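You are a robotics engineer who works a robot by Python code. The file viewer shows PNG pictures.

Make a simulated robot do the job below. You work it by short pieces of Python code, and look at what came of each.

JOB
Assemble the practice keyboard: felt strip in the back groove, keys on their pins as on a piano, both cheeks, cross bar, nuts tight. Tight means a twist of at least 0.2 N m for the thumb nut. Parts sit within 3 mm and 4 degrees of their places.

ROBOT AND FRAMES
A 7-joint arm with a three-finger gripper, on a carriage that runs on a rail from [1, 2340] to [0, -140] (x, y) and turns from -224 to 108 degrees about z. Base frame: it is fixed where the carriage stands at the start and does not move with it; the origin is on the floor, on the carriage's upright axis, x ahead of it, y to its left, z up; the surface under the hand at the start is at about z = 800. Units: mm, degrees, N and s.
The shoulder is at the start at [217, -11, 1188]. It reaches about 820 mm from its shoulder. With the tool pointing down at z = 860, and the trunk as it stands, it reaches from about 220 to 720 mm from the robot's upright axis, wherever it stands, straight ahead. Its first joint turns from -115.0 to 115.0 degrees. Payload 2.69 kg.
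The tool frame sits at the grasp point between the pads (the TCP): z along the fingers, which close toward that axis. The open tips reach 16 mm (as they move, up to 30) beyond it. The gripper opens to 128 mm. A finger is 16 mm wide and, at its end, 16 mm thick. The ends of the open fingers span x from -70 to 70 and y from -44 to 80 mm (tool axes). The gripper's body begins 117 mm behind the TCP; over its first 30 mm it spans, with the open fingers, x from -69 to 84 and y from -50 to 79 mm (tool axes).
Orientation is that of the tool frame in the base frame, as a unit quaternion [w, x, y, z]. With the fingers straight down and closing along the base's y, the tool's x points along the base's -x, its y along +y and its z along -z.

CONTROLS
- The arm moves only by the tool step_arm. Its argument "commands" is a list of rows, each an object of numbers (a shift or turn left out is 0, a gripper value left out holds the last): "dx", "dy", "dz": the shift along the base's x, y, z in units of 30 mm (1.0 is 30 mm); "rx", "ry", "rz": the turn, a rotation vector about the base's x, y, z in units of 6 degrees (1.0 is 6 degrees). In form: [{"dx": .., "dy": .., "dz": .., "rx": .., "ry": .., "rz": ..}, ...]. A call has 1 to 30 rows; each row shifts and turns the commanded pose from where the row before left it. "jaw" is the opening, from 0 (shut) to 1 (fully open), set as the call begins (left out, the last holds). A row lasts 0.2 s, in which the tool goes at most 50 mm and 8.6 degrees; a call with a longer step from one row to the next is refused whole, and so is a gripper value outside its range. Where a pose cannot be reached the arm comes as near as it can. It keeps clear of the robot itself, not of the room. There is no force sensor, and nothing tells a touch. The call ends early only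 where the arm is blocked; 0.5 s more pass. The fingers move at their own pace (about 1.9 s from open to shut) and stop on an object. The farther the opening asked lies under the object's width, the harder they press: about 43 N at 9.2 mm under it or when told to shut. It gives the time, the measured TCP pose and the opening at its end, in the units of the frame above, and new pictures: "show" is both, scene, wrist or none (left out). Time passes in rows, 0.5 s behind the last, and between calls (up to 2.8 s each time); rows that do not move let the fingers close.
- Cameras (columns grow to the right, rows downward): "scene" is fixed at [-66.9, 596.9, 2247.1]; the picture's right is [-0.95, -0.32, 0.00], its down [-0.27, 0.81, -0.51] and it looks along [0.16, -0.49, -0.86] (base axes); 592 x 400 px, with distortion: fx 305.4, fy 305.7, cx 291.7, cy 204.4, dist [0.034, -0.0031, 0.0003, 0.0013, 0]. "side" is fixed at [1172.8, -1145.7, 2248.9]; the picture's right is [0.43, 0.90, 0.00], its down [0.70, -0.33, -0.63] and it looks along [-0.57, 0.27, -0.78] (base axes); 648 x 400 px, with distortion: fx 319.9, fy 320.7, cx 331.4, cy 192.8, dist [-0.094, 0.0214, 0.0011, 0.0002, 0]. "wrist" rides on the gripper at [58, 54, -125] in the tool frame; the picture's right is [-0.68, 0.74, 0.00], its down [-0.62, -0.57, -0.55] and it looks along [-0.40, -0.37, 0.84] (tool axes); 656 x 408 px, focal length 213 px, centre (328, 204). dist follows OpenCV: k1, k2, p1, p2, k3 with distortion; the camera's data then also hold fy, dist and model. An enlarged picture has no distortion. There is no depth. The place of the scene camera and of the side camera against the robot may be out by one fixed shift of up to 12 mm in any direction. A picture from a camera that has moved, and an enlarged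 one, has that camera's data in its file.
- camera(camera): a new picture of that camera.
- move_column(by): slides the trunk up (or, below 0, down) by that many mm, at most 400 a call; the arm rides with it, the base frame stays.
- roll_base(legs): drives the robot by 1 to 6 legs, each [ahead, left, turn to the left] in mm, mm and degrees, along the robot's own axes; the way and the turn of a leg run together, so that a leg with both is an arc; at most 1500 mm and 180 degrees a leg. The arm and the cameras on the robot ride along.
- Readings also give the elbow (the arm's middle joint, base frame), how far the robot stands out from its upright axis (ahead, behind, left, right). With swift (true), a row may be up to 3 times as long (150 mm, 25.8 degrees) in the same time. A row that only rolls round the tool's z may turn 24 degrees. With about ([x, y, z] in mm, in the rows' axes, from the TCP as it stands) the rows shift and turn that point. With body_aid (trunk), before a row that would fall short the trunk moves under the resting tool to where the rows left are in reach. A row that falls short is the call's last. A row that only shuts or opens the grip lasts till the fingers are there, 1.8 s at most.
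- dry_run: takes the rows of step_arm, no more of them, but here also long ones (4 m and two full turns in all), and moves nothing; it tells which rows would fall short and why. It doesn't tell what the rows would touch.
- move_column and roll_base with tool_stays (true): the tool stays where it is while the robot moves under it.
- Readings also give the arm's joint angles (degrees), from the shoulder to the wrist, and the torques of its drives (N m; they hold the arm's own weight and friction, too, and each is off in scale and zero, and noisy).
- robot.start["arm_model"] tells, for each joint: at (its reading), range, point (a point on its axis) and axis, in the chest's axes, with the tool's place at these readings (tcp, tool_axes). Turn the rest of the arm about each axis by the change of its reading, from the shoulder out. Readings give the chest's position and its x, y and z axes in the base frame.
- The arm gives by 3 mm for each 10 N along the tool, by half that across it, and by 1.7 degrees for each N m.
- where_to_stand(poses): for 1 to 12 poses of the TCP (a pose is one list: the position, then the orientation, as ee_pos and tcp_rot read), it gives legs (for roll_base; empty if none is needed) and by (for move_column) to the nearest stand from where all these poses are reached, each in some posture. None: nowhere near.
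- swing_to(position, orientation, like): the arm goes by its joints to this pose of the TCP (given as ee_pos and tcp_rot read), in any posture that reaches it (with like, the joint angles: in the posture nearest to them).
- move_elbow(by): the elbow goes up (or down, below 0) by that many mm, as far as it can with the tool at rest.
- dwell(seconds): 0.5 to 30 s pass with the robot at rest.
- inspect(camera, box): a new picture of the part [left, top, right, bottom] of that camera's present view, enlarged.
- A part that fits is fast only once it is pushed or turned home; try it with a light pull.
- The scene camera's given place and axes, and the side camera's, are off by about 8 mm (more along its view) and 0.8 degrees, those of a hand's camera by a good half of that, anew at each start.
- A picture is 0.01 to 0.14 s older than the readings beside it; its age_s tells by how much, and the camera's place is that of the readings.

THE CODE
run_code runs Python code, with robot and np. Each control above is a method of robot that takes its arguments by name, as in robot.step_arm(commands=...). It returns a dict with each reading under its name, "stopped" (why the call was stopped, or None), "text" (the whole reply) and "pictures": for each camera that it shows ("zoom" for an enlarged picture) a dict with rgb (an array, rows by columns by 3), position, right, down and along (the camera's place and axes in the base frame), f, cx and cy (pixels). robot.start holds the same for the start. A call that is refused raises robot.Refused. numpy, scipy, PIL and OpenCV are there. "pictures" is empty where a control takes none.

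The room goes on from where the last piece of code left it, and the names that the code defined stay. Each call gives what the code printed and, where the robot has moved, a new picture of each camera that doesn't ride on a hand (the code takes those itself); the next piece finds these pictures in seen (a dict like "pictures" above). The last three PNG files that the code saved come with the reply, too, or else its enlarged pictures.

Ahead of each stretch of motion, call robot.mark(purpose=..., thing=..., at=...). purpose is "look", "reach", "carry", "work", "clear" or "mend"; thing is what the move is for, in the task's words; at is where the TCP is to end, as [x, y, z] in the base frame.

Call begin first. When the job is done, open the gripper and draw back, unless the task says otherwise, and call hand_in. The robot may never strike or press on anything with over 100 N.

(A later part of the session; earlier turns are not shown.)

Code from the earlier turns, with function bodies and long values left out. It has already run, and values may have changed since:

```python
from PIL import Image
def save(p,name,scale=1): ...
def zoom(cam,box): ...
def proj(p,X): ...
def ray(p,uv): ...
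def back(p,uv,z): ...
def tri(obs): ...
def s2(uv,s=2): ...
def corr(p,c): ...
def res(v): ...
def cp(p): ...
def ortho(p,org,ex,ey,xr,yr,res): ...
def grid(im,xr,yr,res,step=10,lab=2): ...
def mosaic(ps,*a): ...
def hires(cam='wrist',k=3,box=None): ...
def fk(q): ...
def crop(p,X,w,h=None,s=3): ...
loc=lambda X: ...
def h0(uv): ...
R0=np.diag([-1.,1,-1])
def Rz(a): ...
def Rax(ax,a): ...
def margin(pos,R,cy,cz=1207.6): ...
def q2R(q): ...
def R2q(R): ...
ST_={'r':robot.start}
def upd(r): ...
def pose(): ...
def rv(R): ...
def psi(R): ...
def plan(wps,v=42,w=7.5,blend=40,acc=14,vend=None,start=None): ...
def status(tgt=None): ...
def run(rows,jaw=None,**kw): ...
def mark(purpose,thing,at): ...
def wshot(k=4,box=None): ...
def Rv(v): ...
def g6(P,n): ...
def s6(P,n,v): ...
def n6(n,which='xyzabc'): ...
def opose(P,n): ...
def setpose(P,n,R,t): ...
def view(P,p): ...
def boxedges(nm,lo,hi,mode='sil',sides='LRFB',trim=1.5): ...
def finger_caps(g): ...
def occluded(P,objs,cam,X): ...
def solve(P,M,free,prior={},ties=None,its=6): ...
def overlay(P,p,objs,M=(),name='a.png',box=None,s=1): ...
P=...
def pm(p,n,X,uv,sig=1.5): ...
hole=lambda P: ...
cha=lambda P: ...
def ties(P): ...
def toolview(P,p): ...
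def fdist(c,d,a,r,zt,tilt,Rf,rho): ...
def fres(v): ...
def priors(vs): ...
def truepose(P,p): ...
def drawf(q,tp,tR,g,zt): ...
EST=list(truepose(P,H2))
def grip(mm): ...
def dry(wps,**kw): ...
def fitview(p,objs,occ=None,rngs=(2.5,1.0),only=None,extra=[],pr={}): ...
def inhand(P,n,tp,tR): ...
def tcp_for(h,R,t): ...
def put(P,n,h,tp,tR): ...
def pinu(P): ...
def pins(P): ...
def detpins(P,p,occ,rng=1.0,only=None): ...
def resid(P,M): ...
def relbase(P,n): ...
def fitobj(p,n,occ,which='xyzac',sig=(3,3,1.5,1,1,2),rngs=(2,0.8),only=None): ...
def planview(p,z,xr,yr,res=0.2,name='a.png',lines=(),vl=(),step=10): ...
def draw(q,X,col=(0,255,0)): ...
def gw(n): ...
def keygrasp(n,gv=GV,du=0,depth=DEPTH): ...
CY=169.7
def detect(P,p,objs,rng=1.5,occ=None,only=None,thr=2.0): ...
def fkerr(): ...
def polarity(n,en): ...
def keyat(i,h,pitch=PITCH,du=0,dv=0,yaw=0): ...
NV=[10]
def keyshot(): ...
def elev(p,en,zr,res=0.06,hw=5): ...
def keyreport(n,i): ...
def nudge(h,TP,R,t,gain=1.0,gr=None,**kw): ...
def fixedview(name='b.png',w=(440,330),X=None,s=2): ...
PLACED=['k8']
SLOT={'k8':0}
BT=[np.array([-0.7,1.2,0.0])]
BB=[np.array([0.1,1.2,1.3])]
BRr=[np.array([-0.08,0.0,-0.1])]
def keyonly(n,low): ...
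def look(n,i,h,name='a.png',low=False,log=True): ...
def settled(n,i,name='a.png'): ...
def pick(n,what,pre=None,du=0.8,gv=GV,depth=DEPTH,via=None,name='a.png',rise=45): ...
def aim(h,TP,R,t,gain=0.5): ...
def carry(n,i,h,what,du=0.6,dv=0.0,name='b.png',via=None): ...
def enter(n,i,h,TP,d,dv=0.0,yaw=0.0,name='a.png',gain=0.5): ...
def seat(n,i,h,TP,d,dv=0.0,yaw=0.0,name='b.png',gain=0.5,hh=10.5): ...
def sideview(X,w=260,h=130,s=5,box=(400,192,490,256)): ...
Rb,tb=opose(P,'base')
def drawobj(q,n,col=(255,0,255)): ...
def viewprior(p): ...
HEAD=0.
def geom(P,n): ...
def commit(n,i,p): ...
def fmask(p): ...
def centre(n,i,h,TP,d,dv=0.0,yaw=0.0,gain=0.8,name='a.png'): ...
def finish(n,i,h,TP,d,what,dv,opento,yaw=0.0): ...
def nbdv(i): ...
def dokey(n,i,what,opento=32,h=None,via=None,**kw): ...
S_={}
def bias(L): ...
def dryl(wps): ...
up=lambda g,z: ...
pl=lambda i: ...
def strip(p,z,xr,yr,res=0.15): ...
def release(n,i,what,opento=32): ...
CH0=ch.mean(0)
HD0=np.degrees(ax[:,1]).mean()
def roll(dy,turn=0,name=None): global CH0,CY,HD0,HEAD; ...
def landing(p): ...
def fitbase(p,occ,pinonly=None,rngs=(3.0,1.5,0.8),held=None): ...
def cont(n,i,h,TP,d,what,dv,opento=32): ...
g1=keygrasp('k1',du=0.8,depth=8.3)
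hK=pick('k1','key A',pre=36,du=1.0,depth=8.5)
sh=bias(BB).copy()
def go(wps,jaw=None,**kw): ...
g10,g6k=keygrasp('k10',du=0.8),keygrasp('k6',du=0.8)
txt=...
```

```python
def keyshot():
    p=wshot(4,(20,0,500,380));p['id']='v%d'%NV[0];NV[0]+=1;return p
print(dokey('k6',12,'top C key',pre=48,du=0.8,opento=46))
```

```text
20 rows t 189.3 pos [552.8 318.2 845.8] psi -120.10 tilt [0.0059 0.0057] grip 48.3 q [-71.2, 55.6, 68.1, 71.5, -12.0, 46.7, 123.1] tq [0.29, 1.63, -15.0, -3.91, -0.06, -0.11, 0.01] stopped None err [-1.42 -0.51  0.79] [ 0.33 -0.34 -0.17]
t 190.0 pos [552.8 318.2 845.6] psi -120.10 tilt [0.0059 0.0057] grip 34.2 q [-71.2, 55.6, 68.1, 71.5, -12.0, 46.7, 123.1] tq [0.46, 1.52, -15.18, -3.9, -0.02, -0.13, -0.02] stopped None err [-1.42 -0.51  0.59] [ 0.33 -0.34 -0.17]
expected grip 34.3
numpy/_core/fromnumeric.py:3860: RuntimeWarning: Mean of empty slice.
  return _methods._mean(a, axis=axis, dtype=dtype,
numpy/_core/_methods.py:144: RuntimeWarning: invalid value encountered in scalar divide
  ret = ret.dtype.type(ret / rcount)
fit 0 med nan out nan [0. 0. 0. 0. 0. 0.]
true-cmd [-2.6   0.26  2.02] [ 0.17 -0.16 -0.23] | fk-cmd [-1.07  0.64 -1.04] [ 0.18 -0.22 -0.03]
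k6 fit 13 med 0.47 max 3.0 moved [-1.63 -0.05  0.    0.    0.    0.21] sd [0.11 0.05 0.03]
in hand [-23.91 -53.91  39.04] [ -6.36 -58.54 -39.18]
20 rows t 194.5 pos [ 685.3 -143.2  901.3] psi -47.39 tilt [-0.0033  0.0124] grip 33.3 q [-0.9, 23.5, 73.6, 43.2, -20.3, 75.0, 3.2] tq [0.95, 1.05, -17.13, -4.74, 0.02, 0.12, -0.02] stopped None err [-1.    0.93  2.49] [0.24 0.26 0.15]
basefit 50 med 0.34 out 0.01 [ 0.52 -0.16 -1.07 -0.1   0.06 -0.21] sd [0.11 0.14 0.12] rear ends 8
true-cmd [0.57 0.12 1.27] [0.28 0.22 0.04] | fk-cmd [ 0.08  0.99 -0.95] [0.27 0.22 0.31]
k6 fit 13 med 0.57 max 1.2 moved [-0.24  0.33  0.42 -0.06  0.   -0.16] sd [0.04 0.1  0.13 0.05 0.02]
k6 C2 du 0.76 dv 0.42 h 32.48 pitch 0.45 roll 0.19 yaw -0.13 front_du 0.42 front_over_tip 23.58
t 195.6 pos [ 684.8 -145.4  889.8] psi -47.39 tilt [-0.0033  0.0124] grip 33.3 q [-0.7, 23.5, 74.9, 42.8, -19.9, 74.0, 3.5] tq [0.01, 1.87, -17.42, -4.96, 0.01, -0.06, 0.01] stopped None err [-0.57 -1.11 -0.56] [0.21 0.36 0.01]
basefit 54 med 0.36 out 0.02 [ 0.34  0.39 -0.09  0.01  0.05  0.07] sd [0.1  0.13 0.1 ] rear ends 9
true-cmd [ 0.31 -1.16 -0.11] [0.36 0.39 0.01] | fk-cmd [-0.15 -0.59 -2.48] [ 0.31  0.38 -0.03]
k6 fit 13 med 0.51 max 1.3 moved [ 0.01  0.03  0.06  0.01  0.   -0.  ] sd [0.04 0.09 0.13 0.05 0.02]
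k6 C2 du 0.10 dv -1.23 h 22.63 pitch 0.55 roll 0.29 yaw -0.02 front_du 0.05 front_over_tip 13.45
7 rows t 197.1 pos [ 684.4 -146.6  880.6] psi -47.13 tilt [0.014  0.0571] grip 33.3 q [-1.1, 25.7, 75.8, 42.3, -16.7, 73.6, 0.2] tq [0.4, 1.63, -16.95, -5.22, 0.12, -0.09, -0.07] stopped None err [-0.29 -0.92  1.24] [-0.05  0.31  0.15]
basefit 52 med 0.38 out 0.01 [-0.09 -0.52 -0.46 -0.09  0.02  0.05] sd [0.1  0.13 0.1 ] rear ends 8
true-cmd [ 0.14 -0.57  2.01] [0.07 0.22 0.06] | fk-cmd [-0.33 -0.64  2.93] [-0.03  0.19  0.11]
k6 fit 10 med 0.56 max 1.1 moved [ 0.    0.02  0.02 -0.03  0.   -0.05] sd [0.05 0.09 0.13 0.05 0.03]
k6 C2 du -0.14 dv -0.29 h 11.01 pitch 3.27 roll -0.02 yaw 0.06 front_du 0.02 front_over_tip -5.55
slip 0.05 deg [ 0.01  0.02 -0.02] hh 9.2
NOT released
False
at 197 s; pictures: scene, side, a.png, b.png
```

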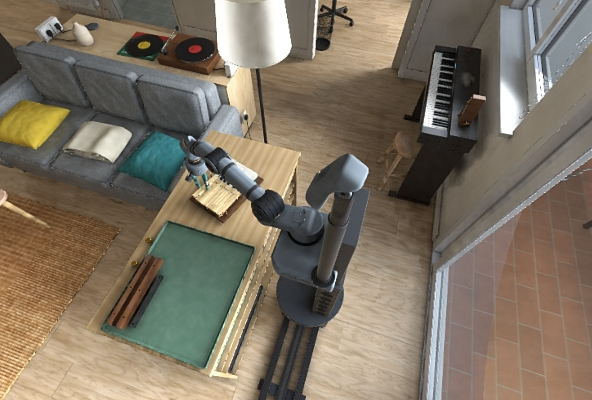

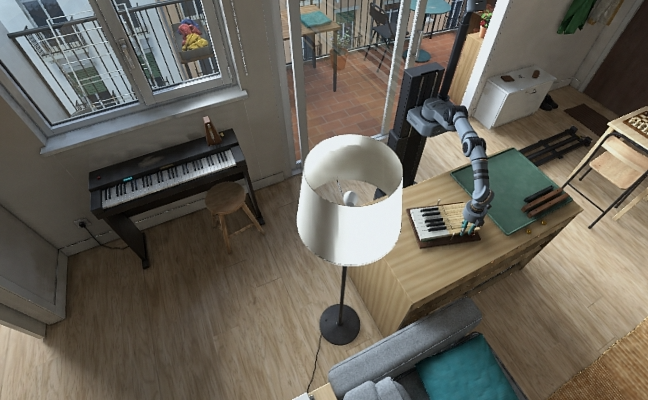

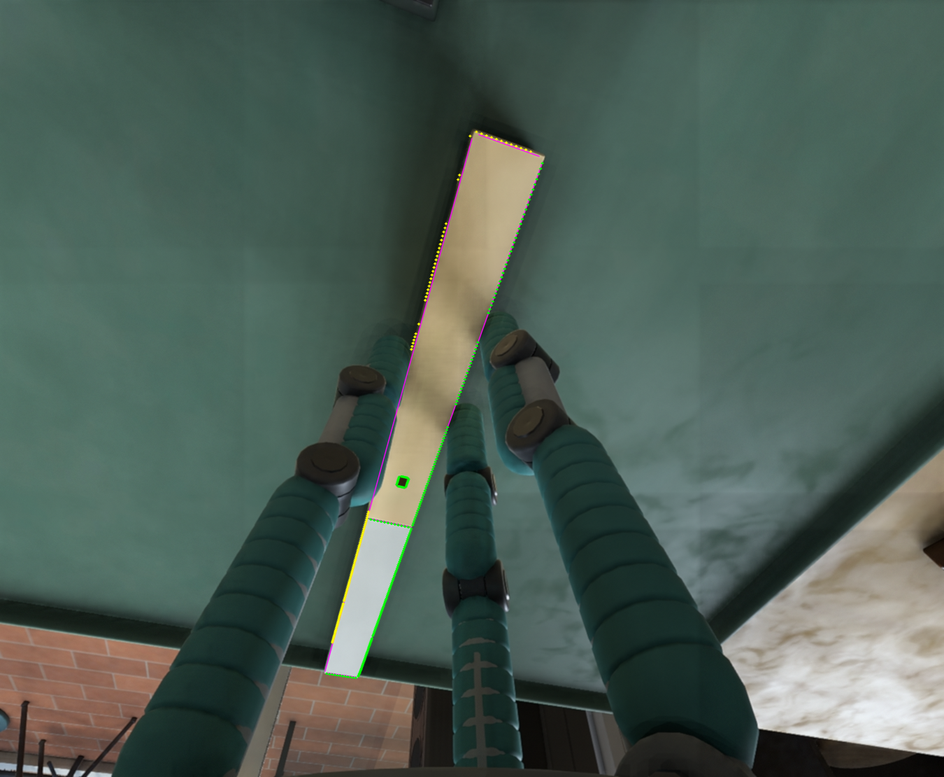

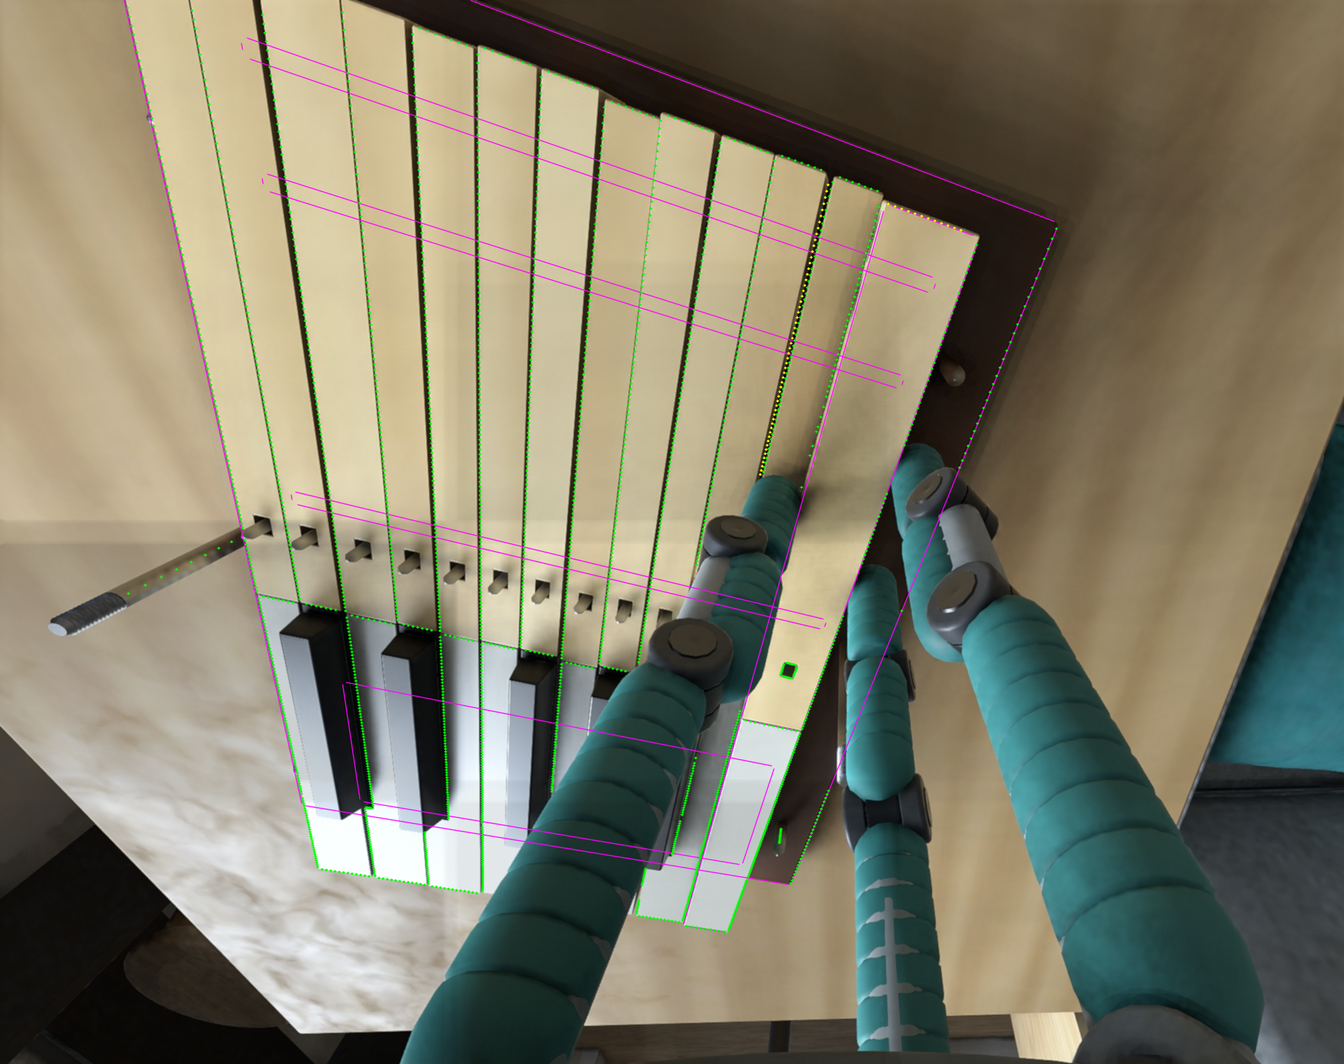

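```python
ok=release('k6',12,'top C key',46)
for k in PLACED:keyreport(k,SLOT[k])
q=sideview(tb+Rb@[0,0,30],420,300,4);save(q,'a.png')
```

```text
t 197.9 pos [ 684.3 -146.8  880.7] psi -47.24 tilt [0.0175 0.06  ] grip 45.7 q [-1.1, 25.8, 75.8, 42.3, -16.6, 73.6, 0.1] tq [0.24, 1.49, -16.61, -4.72, 0.07, 0.08, -0.01] stopped None err [-0.39 -1.12  1.34] [0.12 0.11 0.04]
basefit 54 med 0.38 out 0.01 [-0.13 -0.76 -0.77 -0.08  0.01  0.01] sd [0.09 0.13 0.09] rear ends 8
true-cmd [ 0.02 -1.02  1.75] [0.12 0.17 0.05] | fk-cmd [-0.48 -1.07  2.96] [0.05 0.15 0.06]
k6 fit 9 med 0.61 max 1.1 moved [ 0.08  0.31 -0.17  0.01  0.   -0.01] sd [0.05 0.06 0.14 0.06 0.03]
k6 C2 du -0.16 dv 0.62 h 0.28 pitch 0.06 roll -0.00 yaw -0.01 front_du -0.16 front_over_tip -7.55
seated
k8 C du 0.36 dv 0.58 h 0.50 pitch 0.08 roll -0.00 yaw -0.01 front_du 0.35 front_over_tip -7.39
k5 C# du -0.26 dv 1.07 h 0.35 pitch 0.05 roll 0.00 yaw 0.12 front_du -0.04 front_over_tip -7.43
k4 D du 0.13 dv 0.17 h 0.35 pitch 0.05 roll 0.00 yaw 0.06 front_du 0.32 front_over_tip -7.47
k7 D# du -0.32 dv 1.13 h 0.35 pitch 0.05 roll 0.00 yaw 0.15 front_du -0.04 front_over_tip -7.43
k11 E du -0.24 dv 0.22 h 0.35 pitch 0.05 roll 0.00 yaw -0.07 front_du -0.34 front_over_tip -7.47
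k3 F du -0.22 dv 0.83 h 0.35 pitch 0.05 roll -0.00 yaw 0.01 front_du -0.19 front_over_tip -7.47
k12 F# du -0.41 dv 0.92 h 0.35 pitch 0.05 roll 0.00 yaw -0.08 front_du -0.56 front_over_tip -7.43
k13 G du 0.20 dv -0.40 h 0.35 pitch 0.05 roll 0.00 yaw -0.00 front_du 0.08 front_over_tip -7.47
k9 G# du -0.21 dv 0.90 h 0.35 pitch 0.05 roll 0.00 yaw 0.15 front_du 0.06 front_over_tip -7.43
k1 A du -0.29 dv 0.82 h 0.35 pitch 0.05 roll -0.00 yaw -0.08 front_du -0.47 front_over_tip -7.47
k2 A# du -0.27 dv 1.21 h 0.35 pitch 0.05 roll 0.00 yaw 0.12 front_du -0.05 front_over_tip -7.43
k10 B du 0.24 dv 1.14 h 0.35 pitch 0.05 roll 0.00 yaw -0.12 front_du 0.15 front_over_tip -7.47
k6 C2 du -0.16 dv 0.62 h 0.35 pitch 0.05 roll 0.00 yaw -0.01 front_du -0.16 front_over_tip -7.47
at 198 s; pictures: scene, side, c.png, a.png
```

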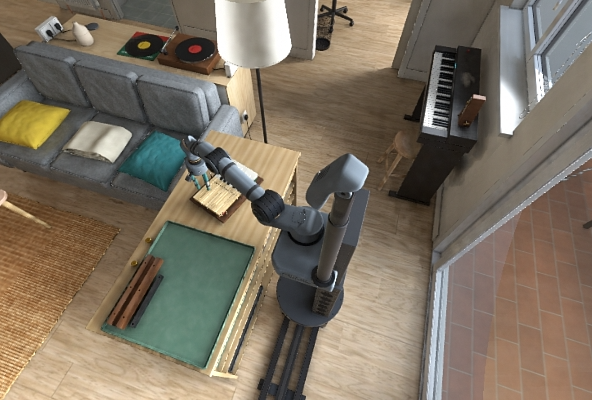

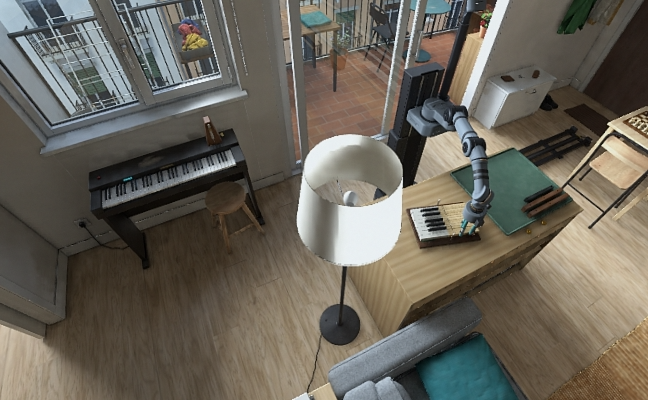

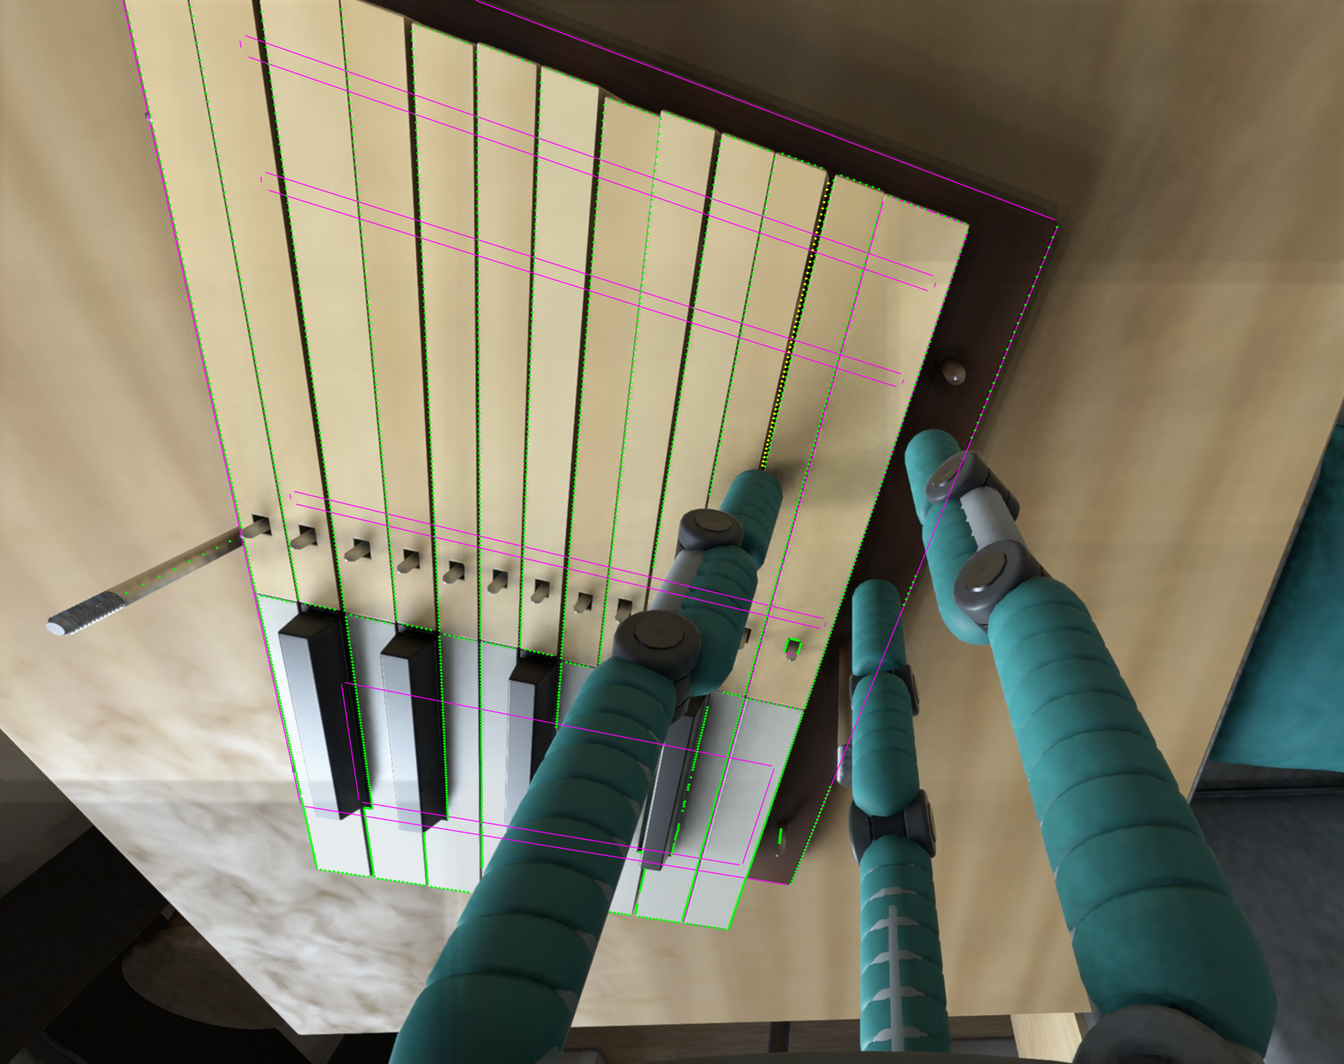

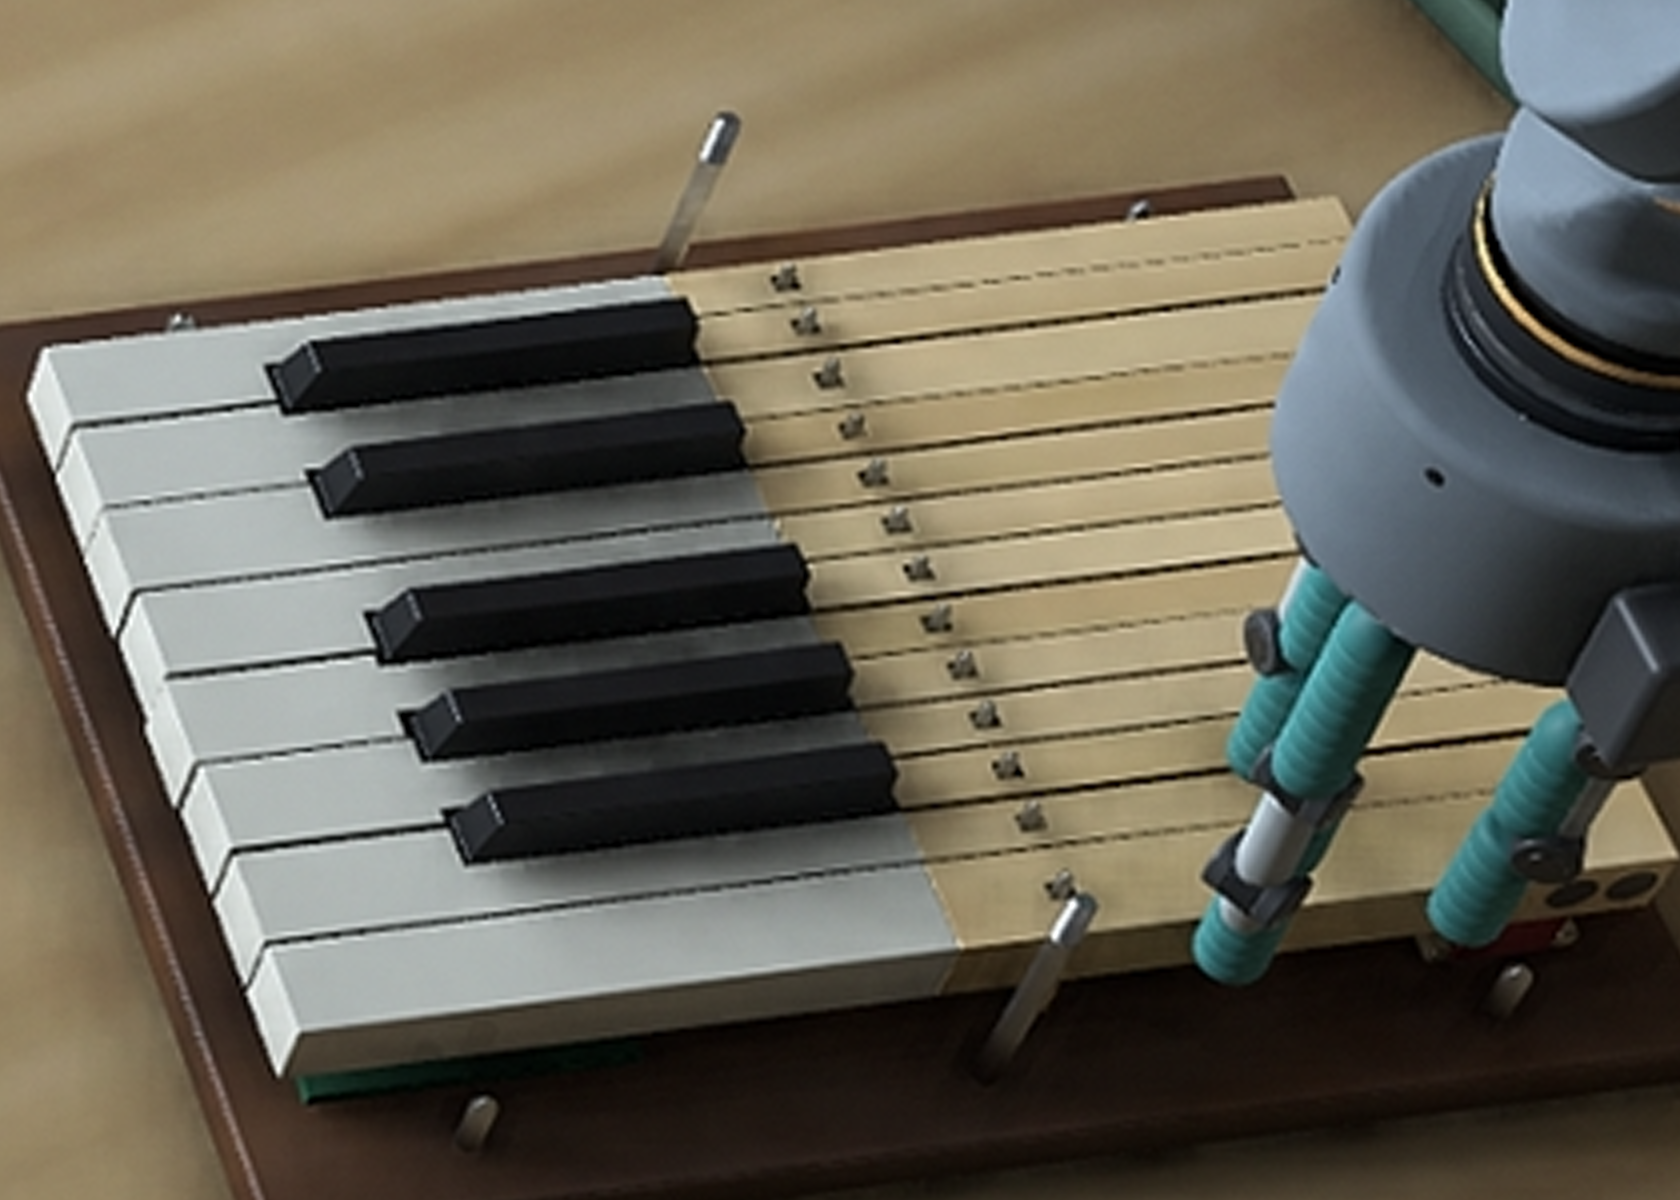

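```python
print(g6(P,'ch1').round(2),g6(P,'ch2').round(2),g6(P,'bar').round(2))
def cheekgrasp(n,depth=11.5,du=0.0,tilt=0.0):
    R,t=opose(P,n);r=(2*P['cw']+16)/1.5
    c=t+R@[0,0,P['chh']-depth];Rt=Rv([0,-tilt,0])
    return c+Rt@R@[r/4+du,0,30],Rt@Rz(P[n+'.c']-30)@R0
gc=cheekgrasp('ch1',du=0.3);print(gc[0])
mark('reach','cheek',gc[0])
go([(EST[0]+[0,0,50],EST[1]),(np.array([714,70,930.]),gc[1])],blend=35)
CH0[2]=ST_['r']['chest position'][2]
roll(380)
def resync():
    """after a roll the aim is the pose that the arm had"""
    p,R=pose();fp,fR=fk(ST_['r']['joint angles']);fp=Rz(HD0)@fp+ST_['r']['chest position'];fR=Rz(HD0-0.05)@fR
    EST[:]=[(p+[0.9,-0.1,0.3])*0.5+(fp+[0.5,-0.5,0])*0.5,Rv(0.5*rv(fR@R.T))@R];BB[:]=[np.zeros(3)];BT[:]=[np.zeros(3)];BRr[:]=[np.zeros(3)]
resync()
go([(gc[0]+[0,0,40],gc[1]),(gc[0]+[0,0,19],gc[1])],blend=15,vend=6)
Hc=wshot(3,(100,0,656,380));Hc['id']='v%d'%NV[0];NV[0]+=1
M,r,sd=fitview(Hc,['ch1','ch2','bar'],rngs=(3,1.2,0.8),pr=viewprior(Hc));TP=landing(Hc);overlay(P,Hc,['ch1','ch2','bar'],M,'a.png',s=0.9)
```

```text
[711.14 450.64 807.85   0.     0.     0.05] [757.17 450.78 807.85   0.     0.     0.06] [666.07 475.75 807.85   0.     0.    90.03]
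[718.11958239 450.64094107 863.28788856]
9 rows t 200.3 pos [712.7  68.3 930. ] psi -30.02 tilt [-0.0048  0.0054] grip 45.7 q [-15.8, 18.3, 67.5, 48.4, -21.0, 75.7, 6.0] tq [0.84, 1.38, -16.19, -4.99, 0.07, -0.06, -0.05] stopped None err [-1.3 -1.7  0. ] [ 0.31  0.27 -0.06]
chest [0.1, 426.8, 1202.8] -0.52 None t 203.1 pos [714.6 442.9 930.5] psi -30.49 tilt [-0.0028  0.0049] grip 45.7 q [-15.7, 18.2, 67.6, 48.2, -21.0, 75.9, 6.0] tq [0.48, 1.5, -16.15, -4.92, -0.1, 0.08, 0.05] stopped None err [ 0.77 -1.02  0.5 ] [ 0.28  0.16 -0.15]
5 rows t 204.3 pos [718.  452.2 883.6] psi -30.02 tilt [-0.0048  0.0054] grip 45.7 q [-15.3, 16.5, 74.5, 44.5, -19.6, 72.0, 8.0] tq [-0.07, 1.82, -16.77, -4.62, 0.1, -0.02, 0.04] stopped None err [-0.12  1.56  1.31] [ 0.31  0.27 -0.06]
fit 8 med 0.34 out 0.06 [-0.99 -0.24  0.1   0.01 -0.    0.02]
true-cmd [-0.67  2.03  1.34] [0.3  0.22 0.06] | fk-cmd [-0.33  2.12  1.43] [0.33 0.18 0.09]
at 204 s; pictures: scene, side, a.png
```

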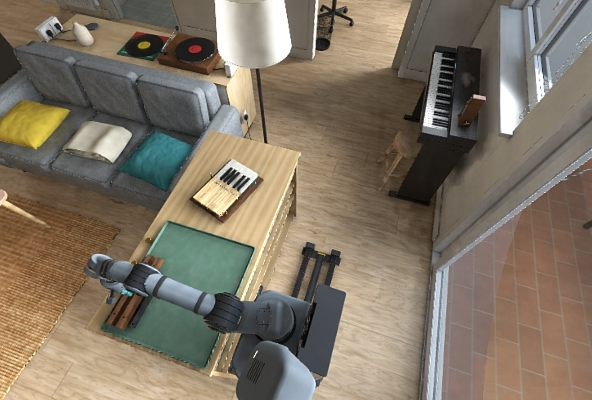

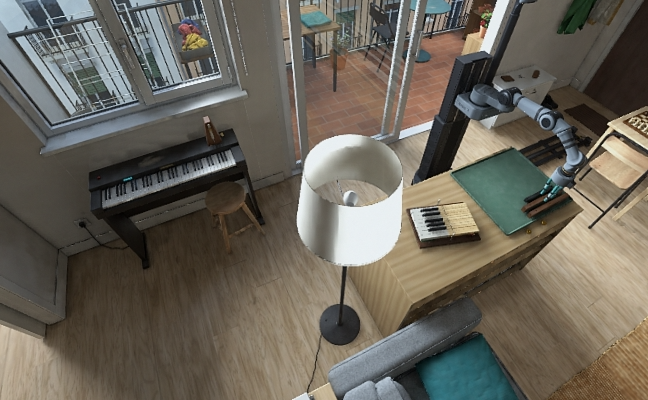

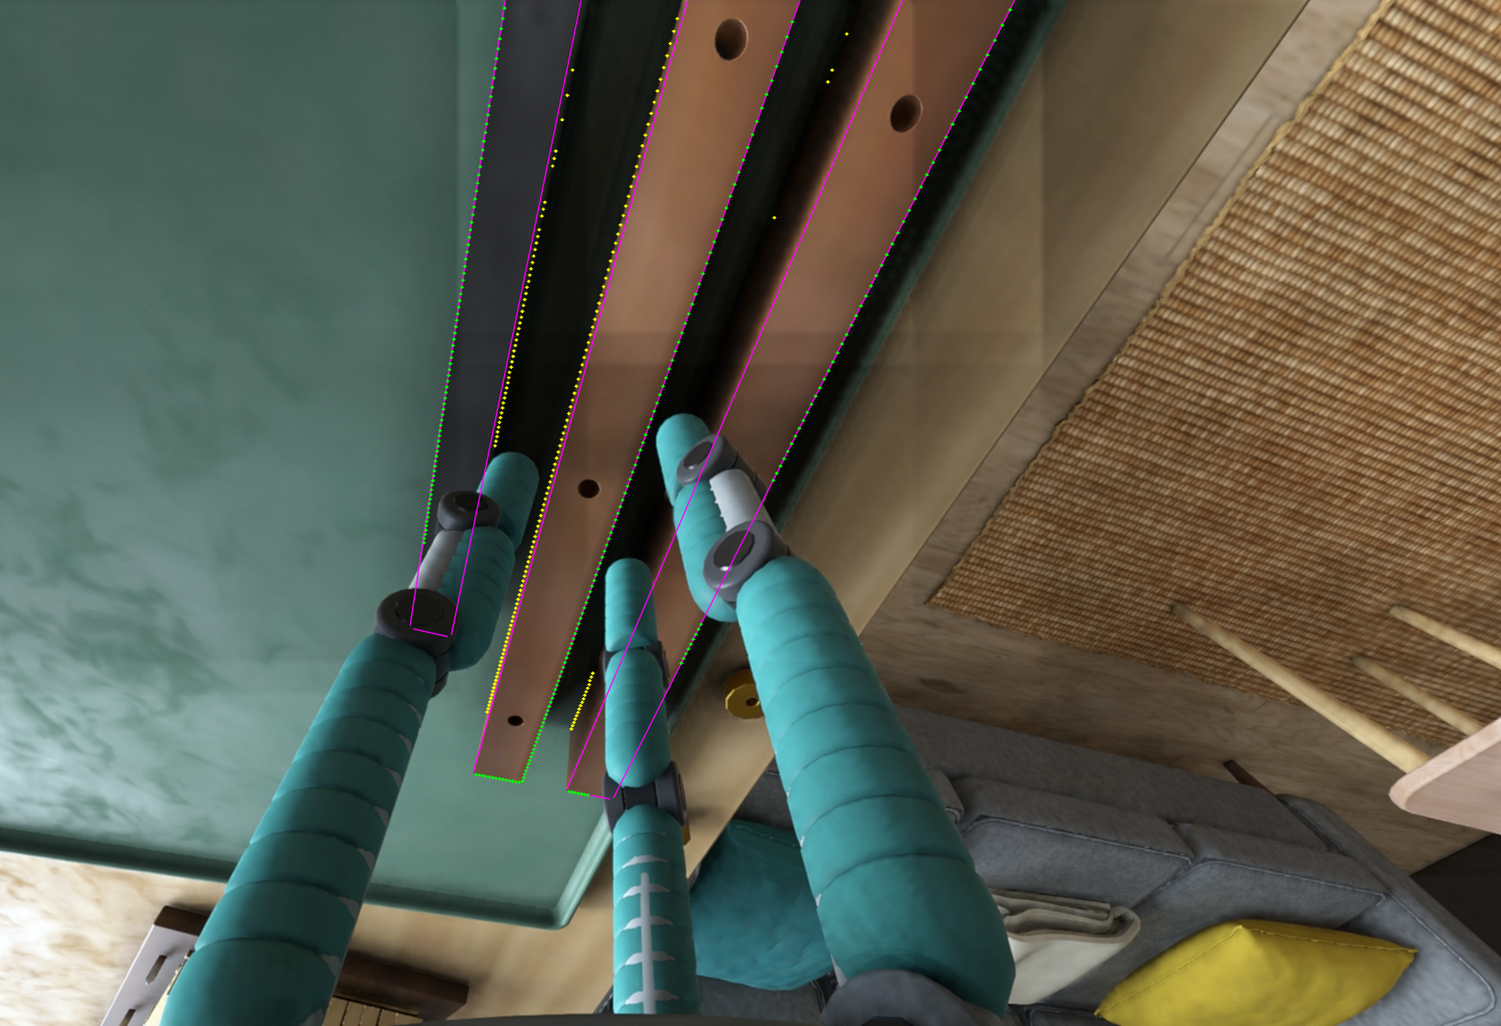

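```python
import inspect as _ins
names=['pose','status','go','plan','run','grip','dryl','roll','resync','mark','wshot','keyshot','hires','zoom','view','proj','back','tri','crop','ortho','grid','planview','elev','save','overlay','drawobj','sideview','fixedview','detect','detpins','solve','resid','pm','fitview','viewprior','fitbase','fitobj','truepose','landing','opose','setpose','g6','s6','relbase','inhand','tcp_for','put','aim','bias','cheekgrasp','margin','fk','psi','Rz','Rv','Rax','rv']
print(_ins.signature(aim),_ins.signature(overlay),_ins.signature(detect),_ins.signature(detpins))
print(Hc['rgb'].shape,Hc.get('id'))
save(Hc,'a.png',0.6)
a=robot.camera(camera='scene')['pictures']['scene'];b=robot.camera(camera='side')['pictures']['side']
Image.fromarray(np.hstack([a['rgb'],b['rgb']])).save('b.png')
print(EST,gc,pose(),CY,HEAD,CH0,HD0)
print({k:round(P[k],2) for k in ['cw','cl0','cl1','chh','dv','su','sv','sr','bl','bw','bh','bt','br','bf'] })
print(geom(P,'ch1')[0].keys(), pins(P).keys())
print(ST_['r']['text'])
```

```text
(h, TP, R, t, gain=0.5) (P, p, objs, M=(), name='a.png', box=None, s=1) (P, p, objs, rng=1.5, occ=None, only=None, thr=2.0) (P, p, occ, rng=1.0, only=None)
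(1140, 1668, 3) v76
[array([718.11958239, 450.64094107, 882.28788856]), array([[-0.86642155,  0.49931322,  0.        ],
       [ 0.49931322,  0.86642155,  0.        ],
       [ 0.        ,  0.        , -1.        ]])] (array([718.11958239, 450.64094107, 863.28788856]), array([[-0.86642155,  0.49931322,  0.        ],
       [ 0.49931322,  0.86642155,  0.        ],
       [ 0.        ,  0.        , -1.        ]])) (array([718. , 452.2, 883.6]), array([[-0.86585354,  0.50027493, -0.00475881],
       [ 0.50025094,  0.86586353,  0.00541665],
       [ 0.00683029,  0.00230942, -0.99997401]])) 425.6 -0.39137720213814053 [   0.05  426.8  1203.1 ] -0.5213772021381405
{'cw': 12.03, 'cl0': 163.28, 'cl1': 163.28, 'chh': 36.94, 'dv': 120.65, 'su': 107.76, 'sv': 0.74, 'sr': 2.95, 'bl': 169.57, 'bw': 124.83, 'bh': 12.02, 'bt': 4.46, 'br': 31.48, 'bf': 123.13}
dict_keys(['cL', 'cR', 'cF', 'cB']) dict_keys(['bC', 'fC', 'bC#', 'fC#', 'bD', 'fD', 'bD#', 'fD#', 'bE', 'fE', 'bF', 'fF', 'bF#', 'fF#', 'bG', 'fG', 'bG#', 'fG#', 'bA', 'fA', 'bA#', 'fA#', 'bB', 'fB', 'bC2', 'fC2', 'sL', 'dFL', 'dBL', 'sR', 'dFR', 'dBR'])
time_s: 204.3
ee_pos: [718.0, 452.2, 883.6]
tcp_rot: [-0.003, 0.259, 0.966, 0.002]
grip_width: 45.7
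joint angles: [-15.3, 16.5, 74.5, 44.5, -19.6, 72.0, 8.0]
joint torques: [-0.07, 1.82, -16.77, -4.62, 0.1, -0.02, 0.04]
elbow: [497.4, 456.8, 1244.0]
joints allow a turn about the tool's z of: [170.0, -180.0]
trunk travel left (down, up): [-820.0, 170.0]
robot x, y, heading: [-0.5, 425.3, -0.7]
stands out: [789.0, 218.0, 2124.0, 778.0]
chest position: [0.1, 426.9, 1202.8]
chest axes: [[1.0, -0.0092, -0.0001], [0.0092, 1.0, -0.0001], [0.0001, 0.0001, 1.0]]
at 204 s; pictures: a.png, b.png
```

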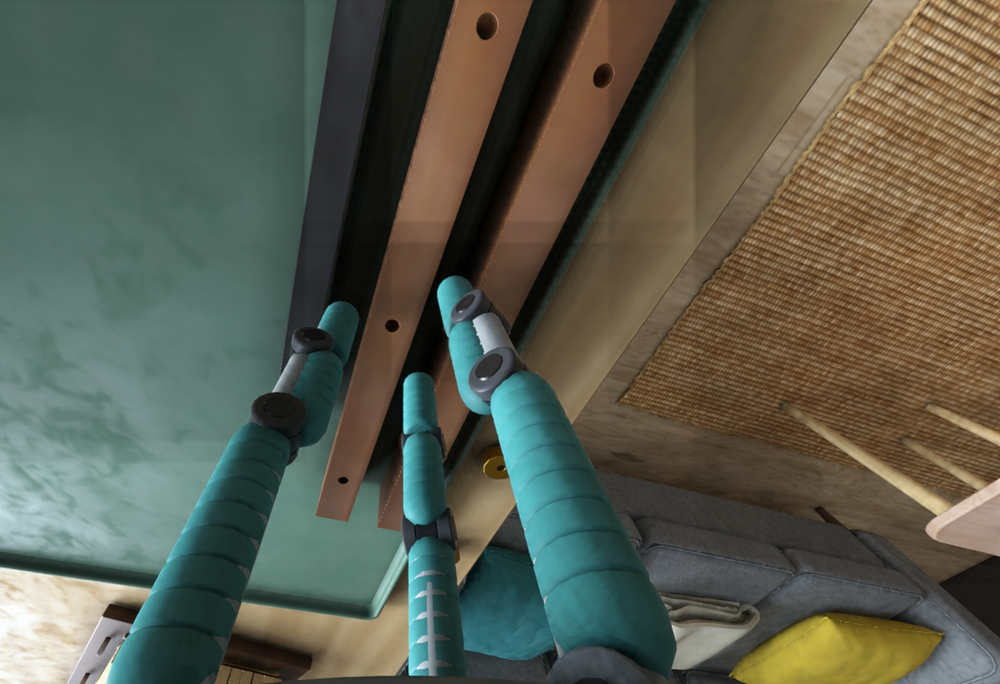

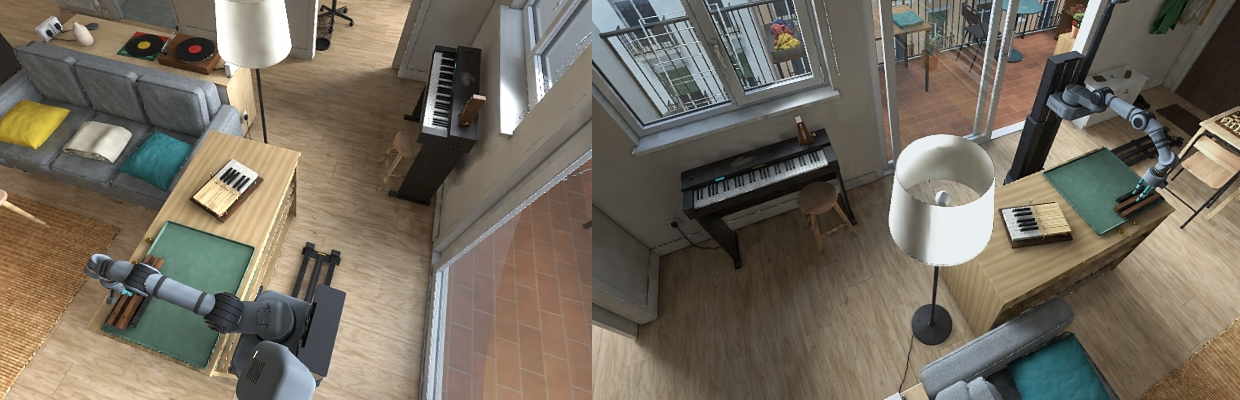

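```python
pp=pins(P)
for k in ['bC','bC#','bD','bB','bC2','sL','dFL','dBL','sR','dFR','dBR']: print(k,np.round(pp[k],2))
for k in ['k8','k5','k6','k10','k2']:
    rb=relbase(P,k);print(k,rb.round(2))
    for en,(a,b,nn,z0,z1,mode) in geom(P,k)[0].items():
        if not en.startswith('hole'): print('   ',en,np.round(np.array(a)+rb[:2],1),np.round(np.array(b)+rb[:2],1),round(z1+rb[2],1))
for en,v in geom(P,'base')[0].items(): print(en,[np.round(x,1) if not isinstance(x,str) else x for x in v])
print(geom(P,'ch1'))
```

```text
bC [-87.36  17.63  14.52  33.52   1.75]
bC# [-73.9   17.63  14.52  33.52   1.75]
bD [-58.76  17.63  14.52  33.52   1.75]
bB [64.06 17.63 14.52 33.52  1.75]
bC2 [82.56 17.63 14.52 33.52  1.75]
sL [-107.76    0.74    2.     56.      2.95]
dFL [-107.76 -119.91    1.     11.      2.95]
dBL [-107.76  121.38    1.     11.      2.95]
sR [107.76   0.74   2.    56.     2.95]
dFR [ 107.76 -119.91    1.     11.      2.95]
dBR [107.76 121.38   1.    11.     2.95]
k8 [-87.01  18.21  14.02   0.08  -0.    -0.01]
    woodL [-93.3  -8.3] [-93.3 157. ] 33.8
    woodR [-80.8  -8.3] [-80.8 157. ] 33.8
    woodB [-91.8 158.5] [-82.3 158.5] 33.8
    tailL [ -93.3 -110.3] [-93.3 -11.3] 33.7
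    tailR [ -80.8 -110.3] [-80.8 -11.3] 33.7
    headL [ -93.2 -160.5] [ -93.2 -113.3] 33.7
    headR [ -70.7 -160.5] [ -70.7 -113.3] 33.7
    headF [ -91.7 -162. ] [ -72.2 -162. ] 33.7
    bndF [-91.5  -9.8] [-82.6  -9.8] 33.8
    shoR [ -80.  -111.8] [ -71.5 -111.8] 33.7
k5 [-74.17  18.71  13.87   0.05   0.     0.12]
    woodL [-80.4  -7.8] [-80.4 157.5] 33.7
    woodR [-67.9  -7.8] [-67.9 157.5] 33.7
    woodB [-78.9 159. ] [-69.4 159. ] 33.7
    blkL [ -80.4 -108.5] [-80.4 -10.8] 33.7
    blkR [ -67.9 -108.5] [-67.9 -10.8] 33.7
    blkF [ -78.9 -110. ] [ -69.4 -110. ] 33.7
    bndF [-78.6  -9.3] [-69.7  -9.3] 33.7
    ridL [ -78.6 -103.2] [-78.6 -14. ] 45.7
    ridR [ -69.7 -103.2] [-69.7 -14. ] 45.7
    ridF [ -77.4 -104.4] [ -70.9 -104.4] 45.7
    ridB [-77.4 -12.8] [-70.9 -12.8] 45.7
k6 [82.4  18.25 13.87  0.05  0.   -0.01]
    woodL [71.2 -8.2] [ 71.2 157. ] 33.7
    woodR [93.6 -8.2] [ 93.6 157. ] 33.7
    woodB [ 72.7 158.5] [ 92.1 158.5] 33.7
    tailL [  71.2 -110.2] [ 71.2 -11.2] 33.6
    tailR [  93.6 -110.2] [ 93.6 -11.2] 33.6
    headL [  71.2 -160.5] [  71.2 -113.2] 33.6
    headR [  93.7 -160.5] [  93.7 -113.2] 33.6
    headF [  72.7 -162. ] [  92.2 -162. ] 33.6
    bndF [73.  -9.7] [91.8 -9.7] 33.7
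k10 [64.29 18.77 13.87  0.05  0.   -0.12]
    woodL [58.  -7.7] [ 58.  157.6] 33.7
    woodR [70.6 -7.7] [ 70.6 157.6] 33.7
    woodB [ 59.5 159.1] [ 69.1 159.1] 33.7
    tailL [  58.  -109.7] [ 58.  -10.7] 33.6
    tailR [  70.6 -109.7] [ 70.6 -10.7] 33.6
    headL [  48.2 -160. ] [  48.2 -112.7] 33.6
    headR [  70.7 -160. ] [  70.7 -112.7] 33.6
    headF [  49.7 -161.5] [  69.2 -161.5] 33.6
    bndF [59.8 -9.2] [68.8 -9.2] 33.7
    shoL [  49.  -111.2] [  57.2 -111.2] 33.6
k2 [50.32 18.84 13.87  0.05  0.    0.12]
    woodL [44.  -7.7] [ 44.  157.6] 33.7
    woodR [56.6 -7.7] [ 56.6 157.6] 33.7
    woodB [ 45.5 159.1] [ 55.1 159.1] 33.7
    blkL [  44.  -108.4] [ 44.  -10.7] 33.7
    blkR [  56.6 -108.4] [ 56.6 -10.7] 33.7
    blkF [  45.5 -109.9] [  55.1 -109.9] 33.7
    bndF [45.8 -9.2] [54.8 -9.2] 33.7
    ridL [  45.9 -103.1] [ 45.9 -13.8] 45.7
    ridR [  54.8 -103.1] [ 54.8 -13.8] 45.7
    ridF [  47.1 -104.3] [  53.6 -104.3] 45.7
    ridB [ 47.1 -12.6] [ 53.6 -12.6] 45.7
outL [array([-124.8, -168.1]), array([-124.8,  168.1]), array([-1,  0]), np.int64(-12), np.int64(0), 'far']
outR [array([ 124.8, -168.1]), array([124.8, 168.1]), array([1, 0]), np.int64(-12), np.int64(0), 'far']
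outF [array([-123.3, -169.6]), array([ 123.3, -169.6]), array([ 0, -1]), np.int64(-12), np.int64(0), 'far']
outB [array([-123.3,  169.6]), array([123.3, 169.6]), array([0, 1]), np.int64(-12), np.int64(0), 'far']
greenL [array([ -94.2, -151.4]), array([-94.2, -76.4]), array([-1,  0]), np.int64(0), np.float64(4.0), 'top']
greenR [array([  94.2, -151.4]), array([ 94.2, -76.4]), array([1, 0]), np.int64(0), np.float64(4.0), 'top']
greenF [array([ -92.7, -152.9]), array([  92.7, -152.9]), array([ 0, -1]), np.int64(0), np.float64(4.0), 'top']
greenB [array([-92.7, -74.9]), array([ 92.7, -74.9]), array([0, 1]), np.int64(0), np.float64(4.0), 'top']
balL [array([-94.1,  16.5]), array([-94.1,  18.4]), array([-1,  0]), np.int64(0), np.float64(13.5), 'top']
balR [array([94.1, 16.5]), array([94.1, 18.4]), array([1, 0]), np.int64(0), np.float64(13.5), 'top']
balF [array([-92.6,  15. ]), array([92.6, 15. ]), array([ 0, -1]), np.int64(0), np.float64(13.5), 'top']
balB [array([-92.6,  19.9]), array([92.6, 19.9]), array([0, 1]), np.int64(0), np.float64(13.5), 'top']
r1L [array([-94.1, 111.8]), array([-94.1, 113.1]), array([-1,  0]), np.int64(0), np.float64(5.6), 'sil']
r1R [array([ 94.1, 111.8]), array([ 94.1, 113.1]), array([1, 0]), np.int64(0), np.float64(5.6), 'sil']
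r1F [array([-92.6, 110.3]), array([ 92.6, 110.3]), array([ 0, -1]), np.int64(0), np.float64(5.6), 'sil']
r1B [array([-92.6, 114.6]), array([ 92.6, 114.6]), array([0, 1]), np.int64(0), np.float64(5.6), 'sil']
r2L [array([-94.1, 141.9]), array([-94.1, 143.2]), array([-1,  0]), np.int64(0), np.float64(5.6), 'sil']
r2R [array([ 94.1, 141.9]), array([ 94.1, 143.2]), array([1, 0]), np.int64(0), np.float64(5.6), 'sil']
r2F [array([-92.6, 140.4]), array([ 92.6, 140.4]), array([ 0, -1]), np.int64(0), np.float64(5.6), 'sil']
r2B [array([-92.6, 144.7]), array([ 92.6, 144.7]), array([0, 1]), np.int64(0), np.float64(5.6), 'sil']
({'cL': ((-12.02753788875243, -161.77811087343673), (-12.02753788875243, 161.77805467333187), (-1, 0), 0, 36.93916091410331, 'sil'), 'cR': ((12.02753788875243, -161.77811087343673), (12.02753788875243, 161.77805467333187), (1, 0), 0, 36.93916091410331, 'sil'), 'cF': ((-10.52753788875243, -163.27811087343673), (10.52753788875243, -163.27811087343673), (0, -1), 0, 36.93916091410331, 'sil'), 'cB': ((-10.52753788875243, 163.27805467333187), (10.52753788875243, 163.27805467333187), (0, 1), 0, 36.93916091410331, 'sil')}, [(array([ -12.02753789, -163.27811087,    0.        ]), array([ 12.02753789, 163.27805467,  36.93916091]))])
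at 204 s; pictures: none, as the robot has not moved
```

```python
mark('reach','cheek',gc[0])
go([gc],v=14,acc=8)
grip(28.5)
Gc=wshot(4,(100,0,460,380));Gc['id']='v%d'%NV[0];NV[0]+=1
save(Gc,'a.png',0.6)
print(ST_['r']['grip_width'],ST_['r']['joint torques'])
```

```text
3 rows t 205.4 pos [716.3 453.8 863.9] psi -29.80 tilt [-0.003  -0.0034] grip 45.7 q [-15.5, 16.6, 76.9, 44.0, -19.3, 69.5, 9.3] tq [0.02, 1.95, -16.71, -4.48, -0.01, -0.07, 0.03] stopped None err [-1.82  3.16  0.61] [-0.19  0.17  0.16]
t 206.4 pos [716.4 453.8 864. ] psi -29.80 tilt [-0.003  -0.0034] grip 36.0 q [-15.5, 16.6, 76.9, 43.9, -19.4, 69.6, 9.3] tq [0.77, 1.34, -16.12, -4.84, -0.03, 0.07, -0.01] stopped None err [-1.72  3.16  0.71] [-0.19  0.17  0.16]
36.0 [0.77, 1.34, -16.12, -4.84, -0.03, 0.07, -0.01]
at 206 s; pictures: scene, side, a.png
```

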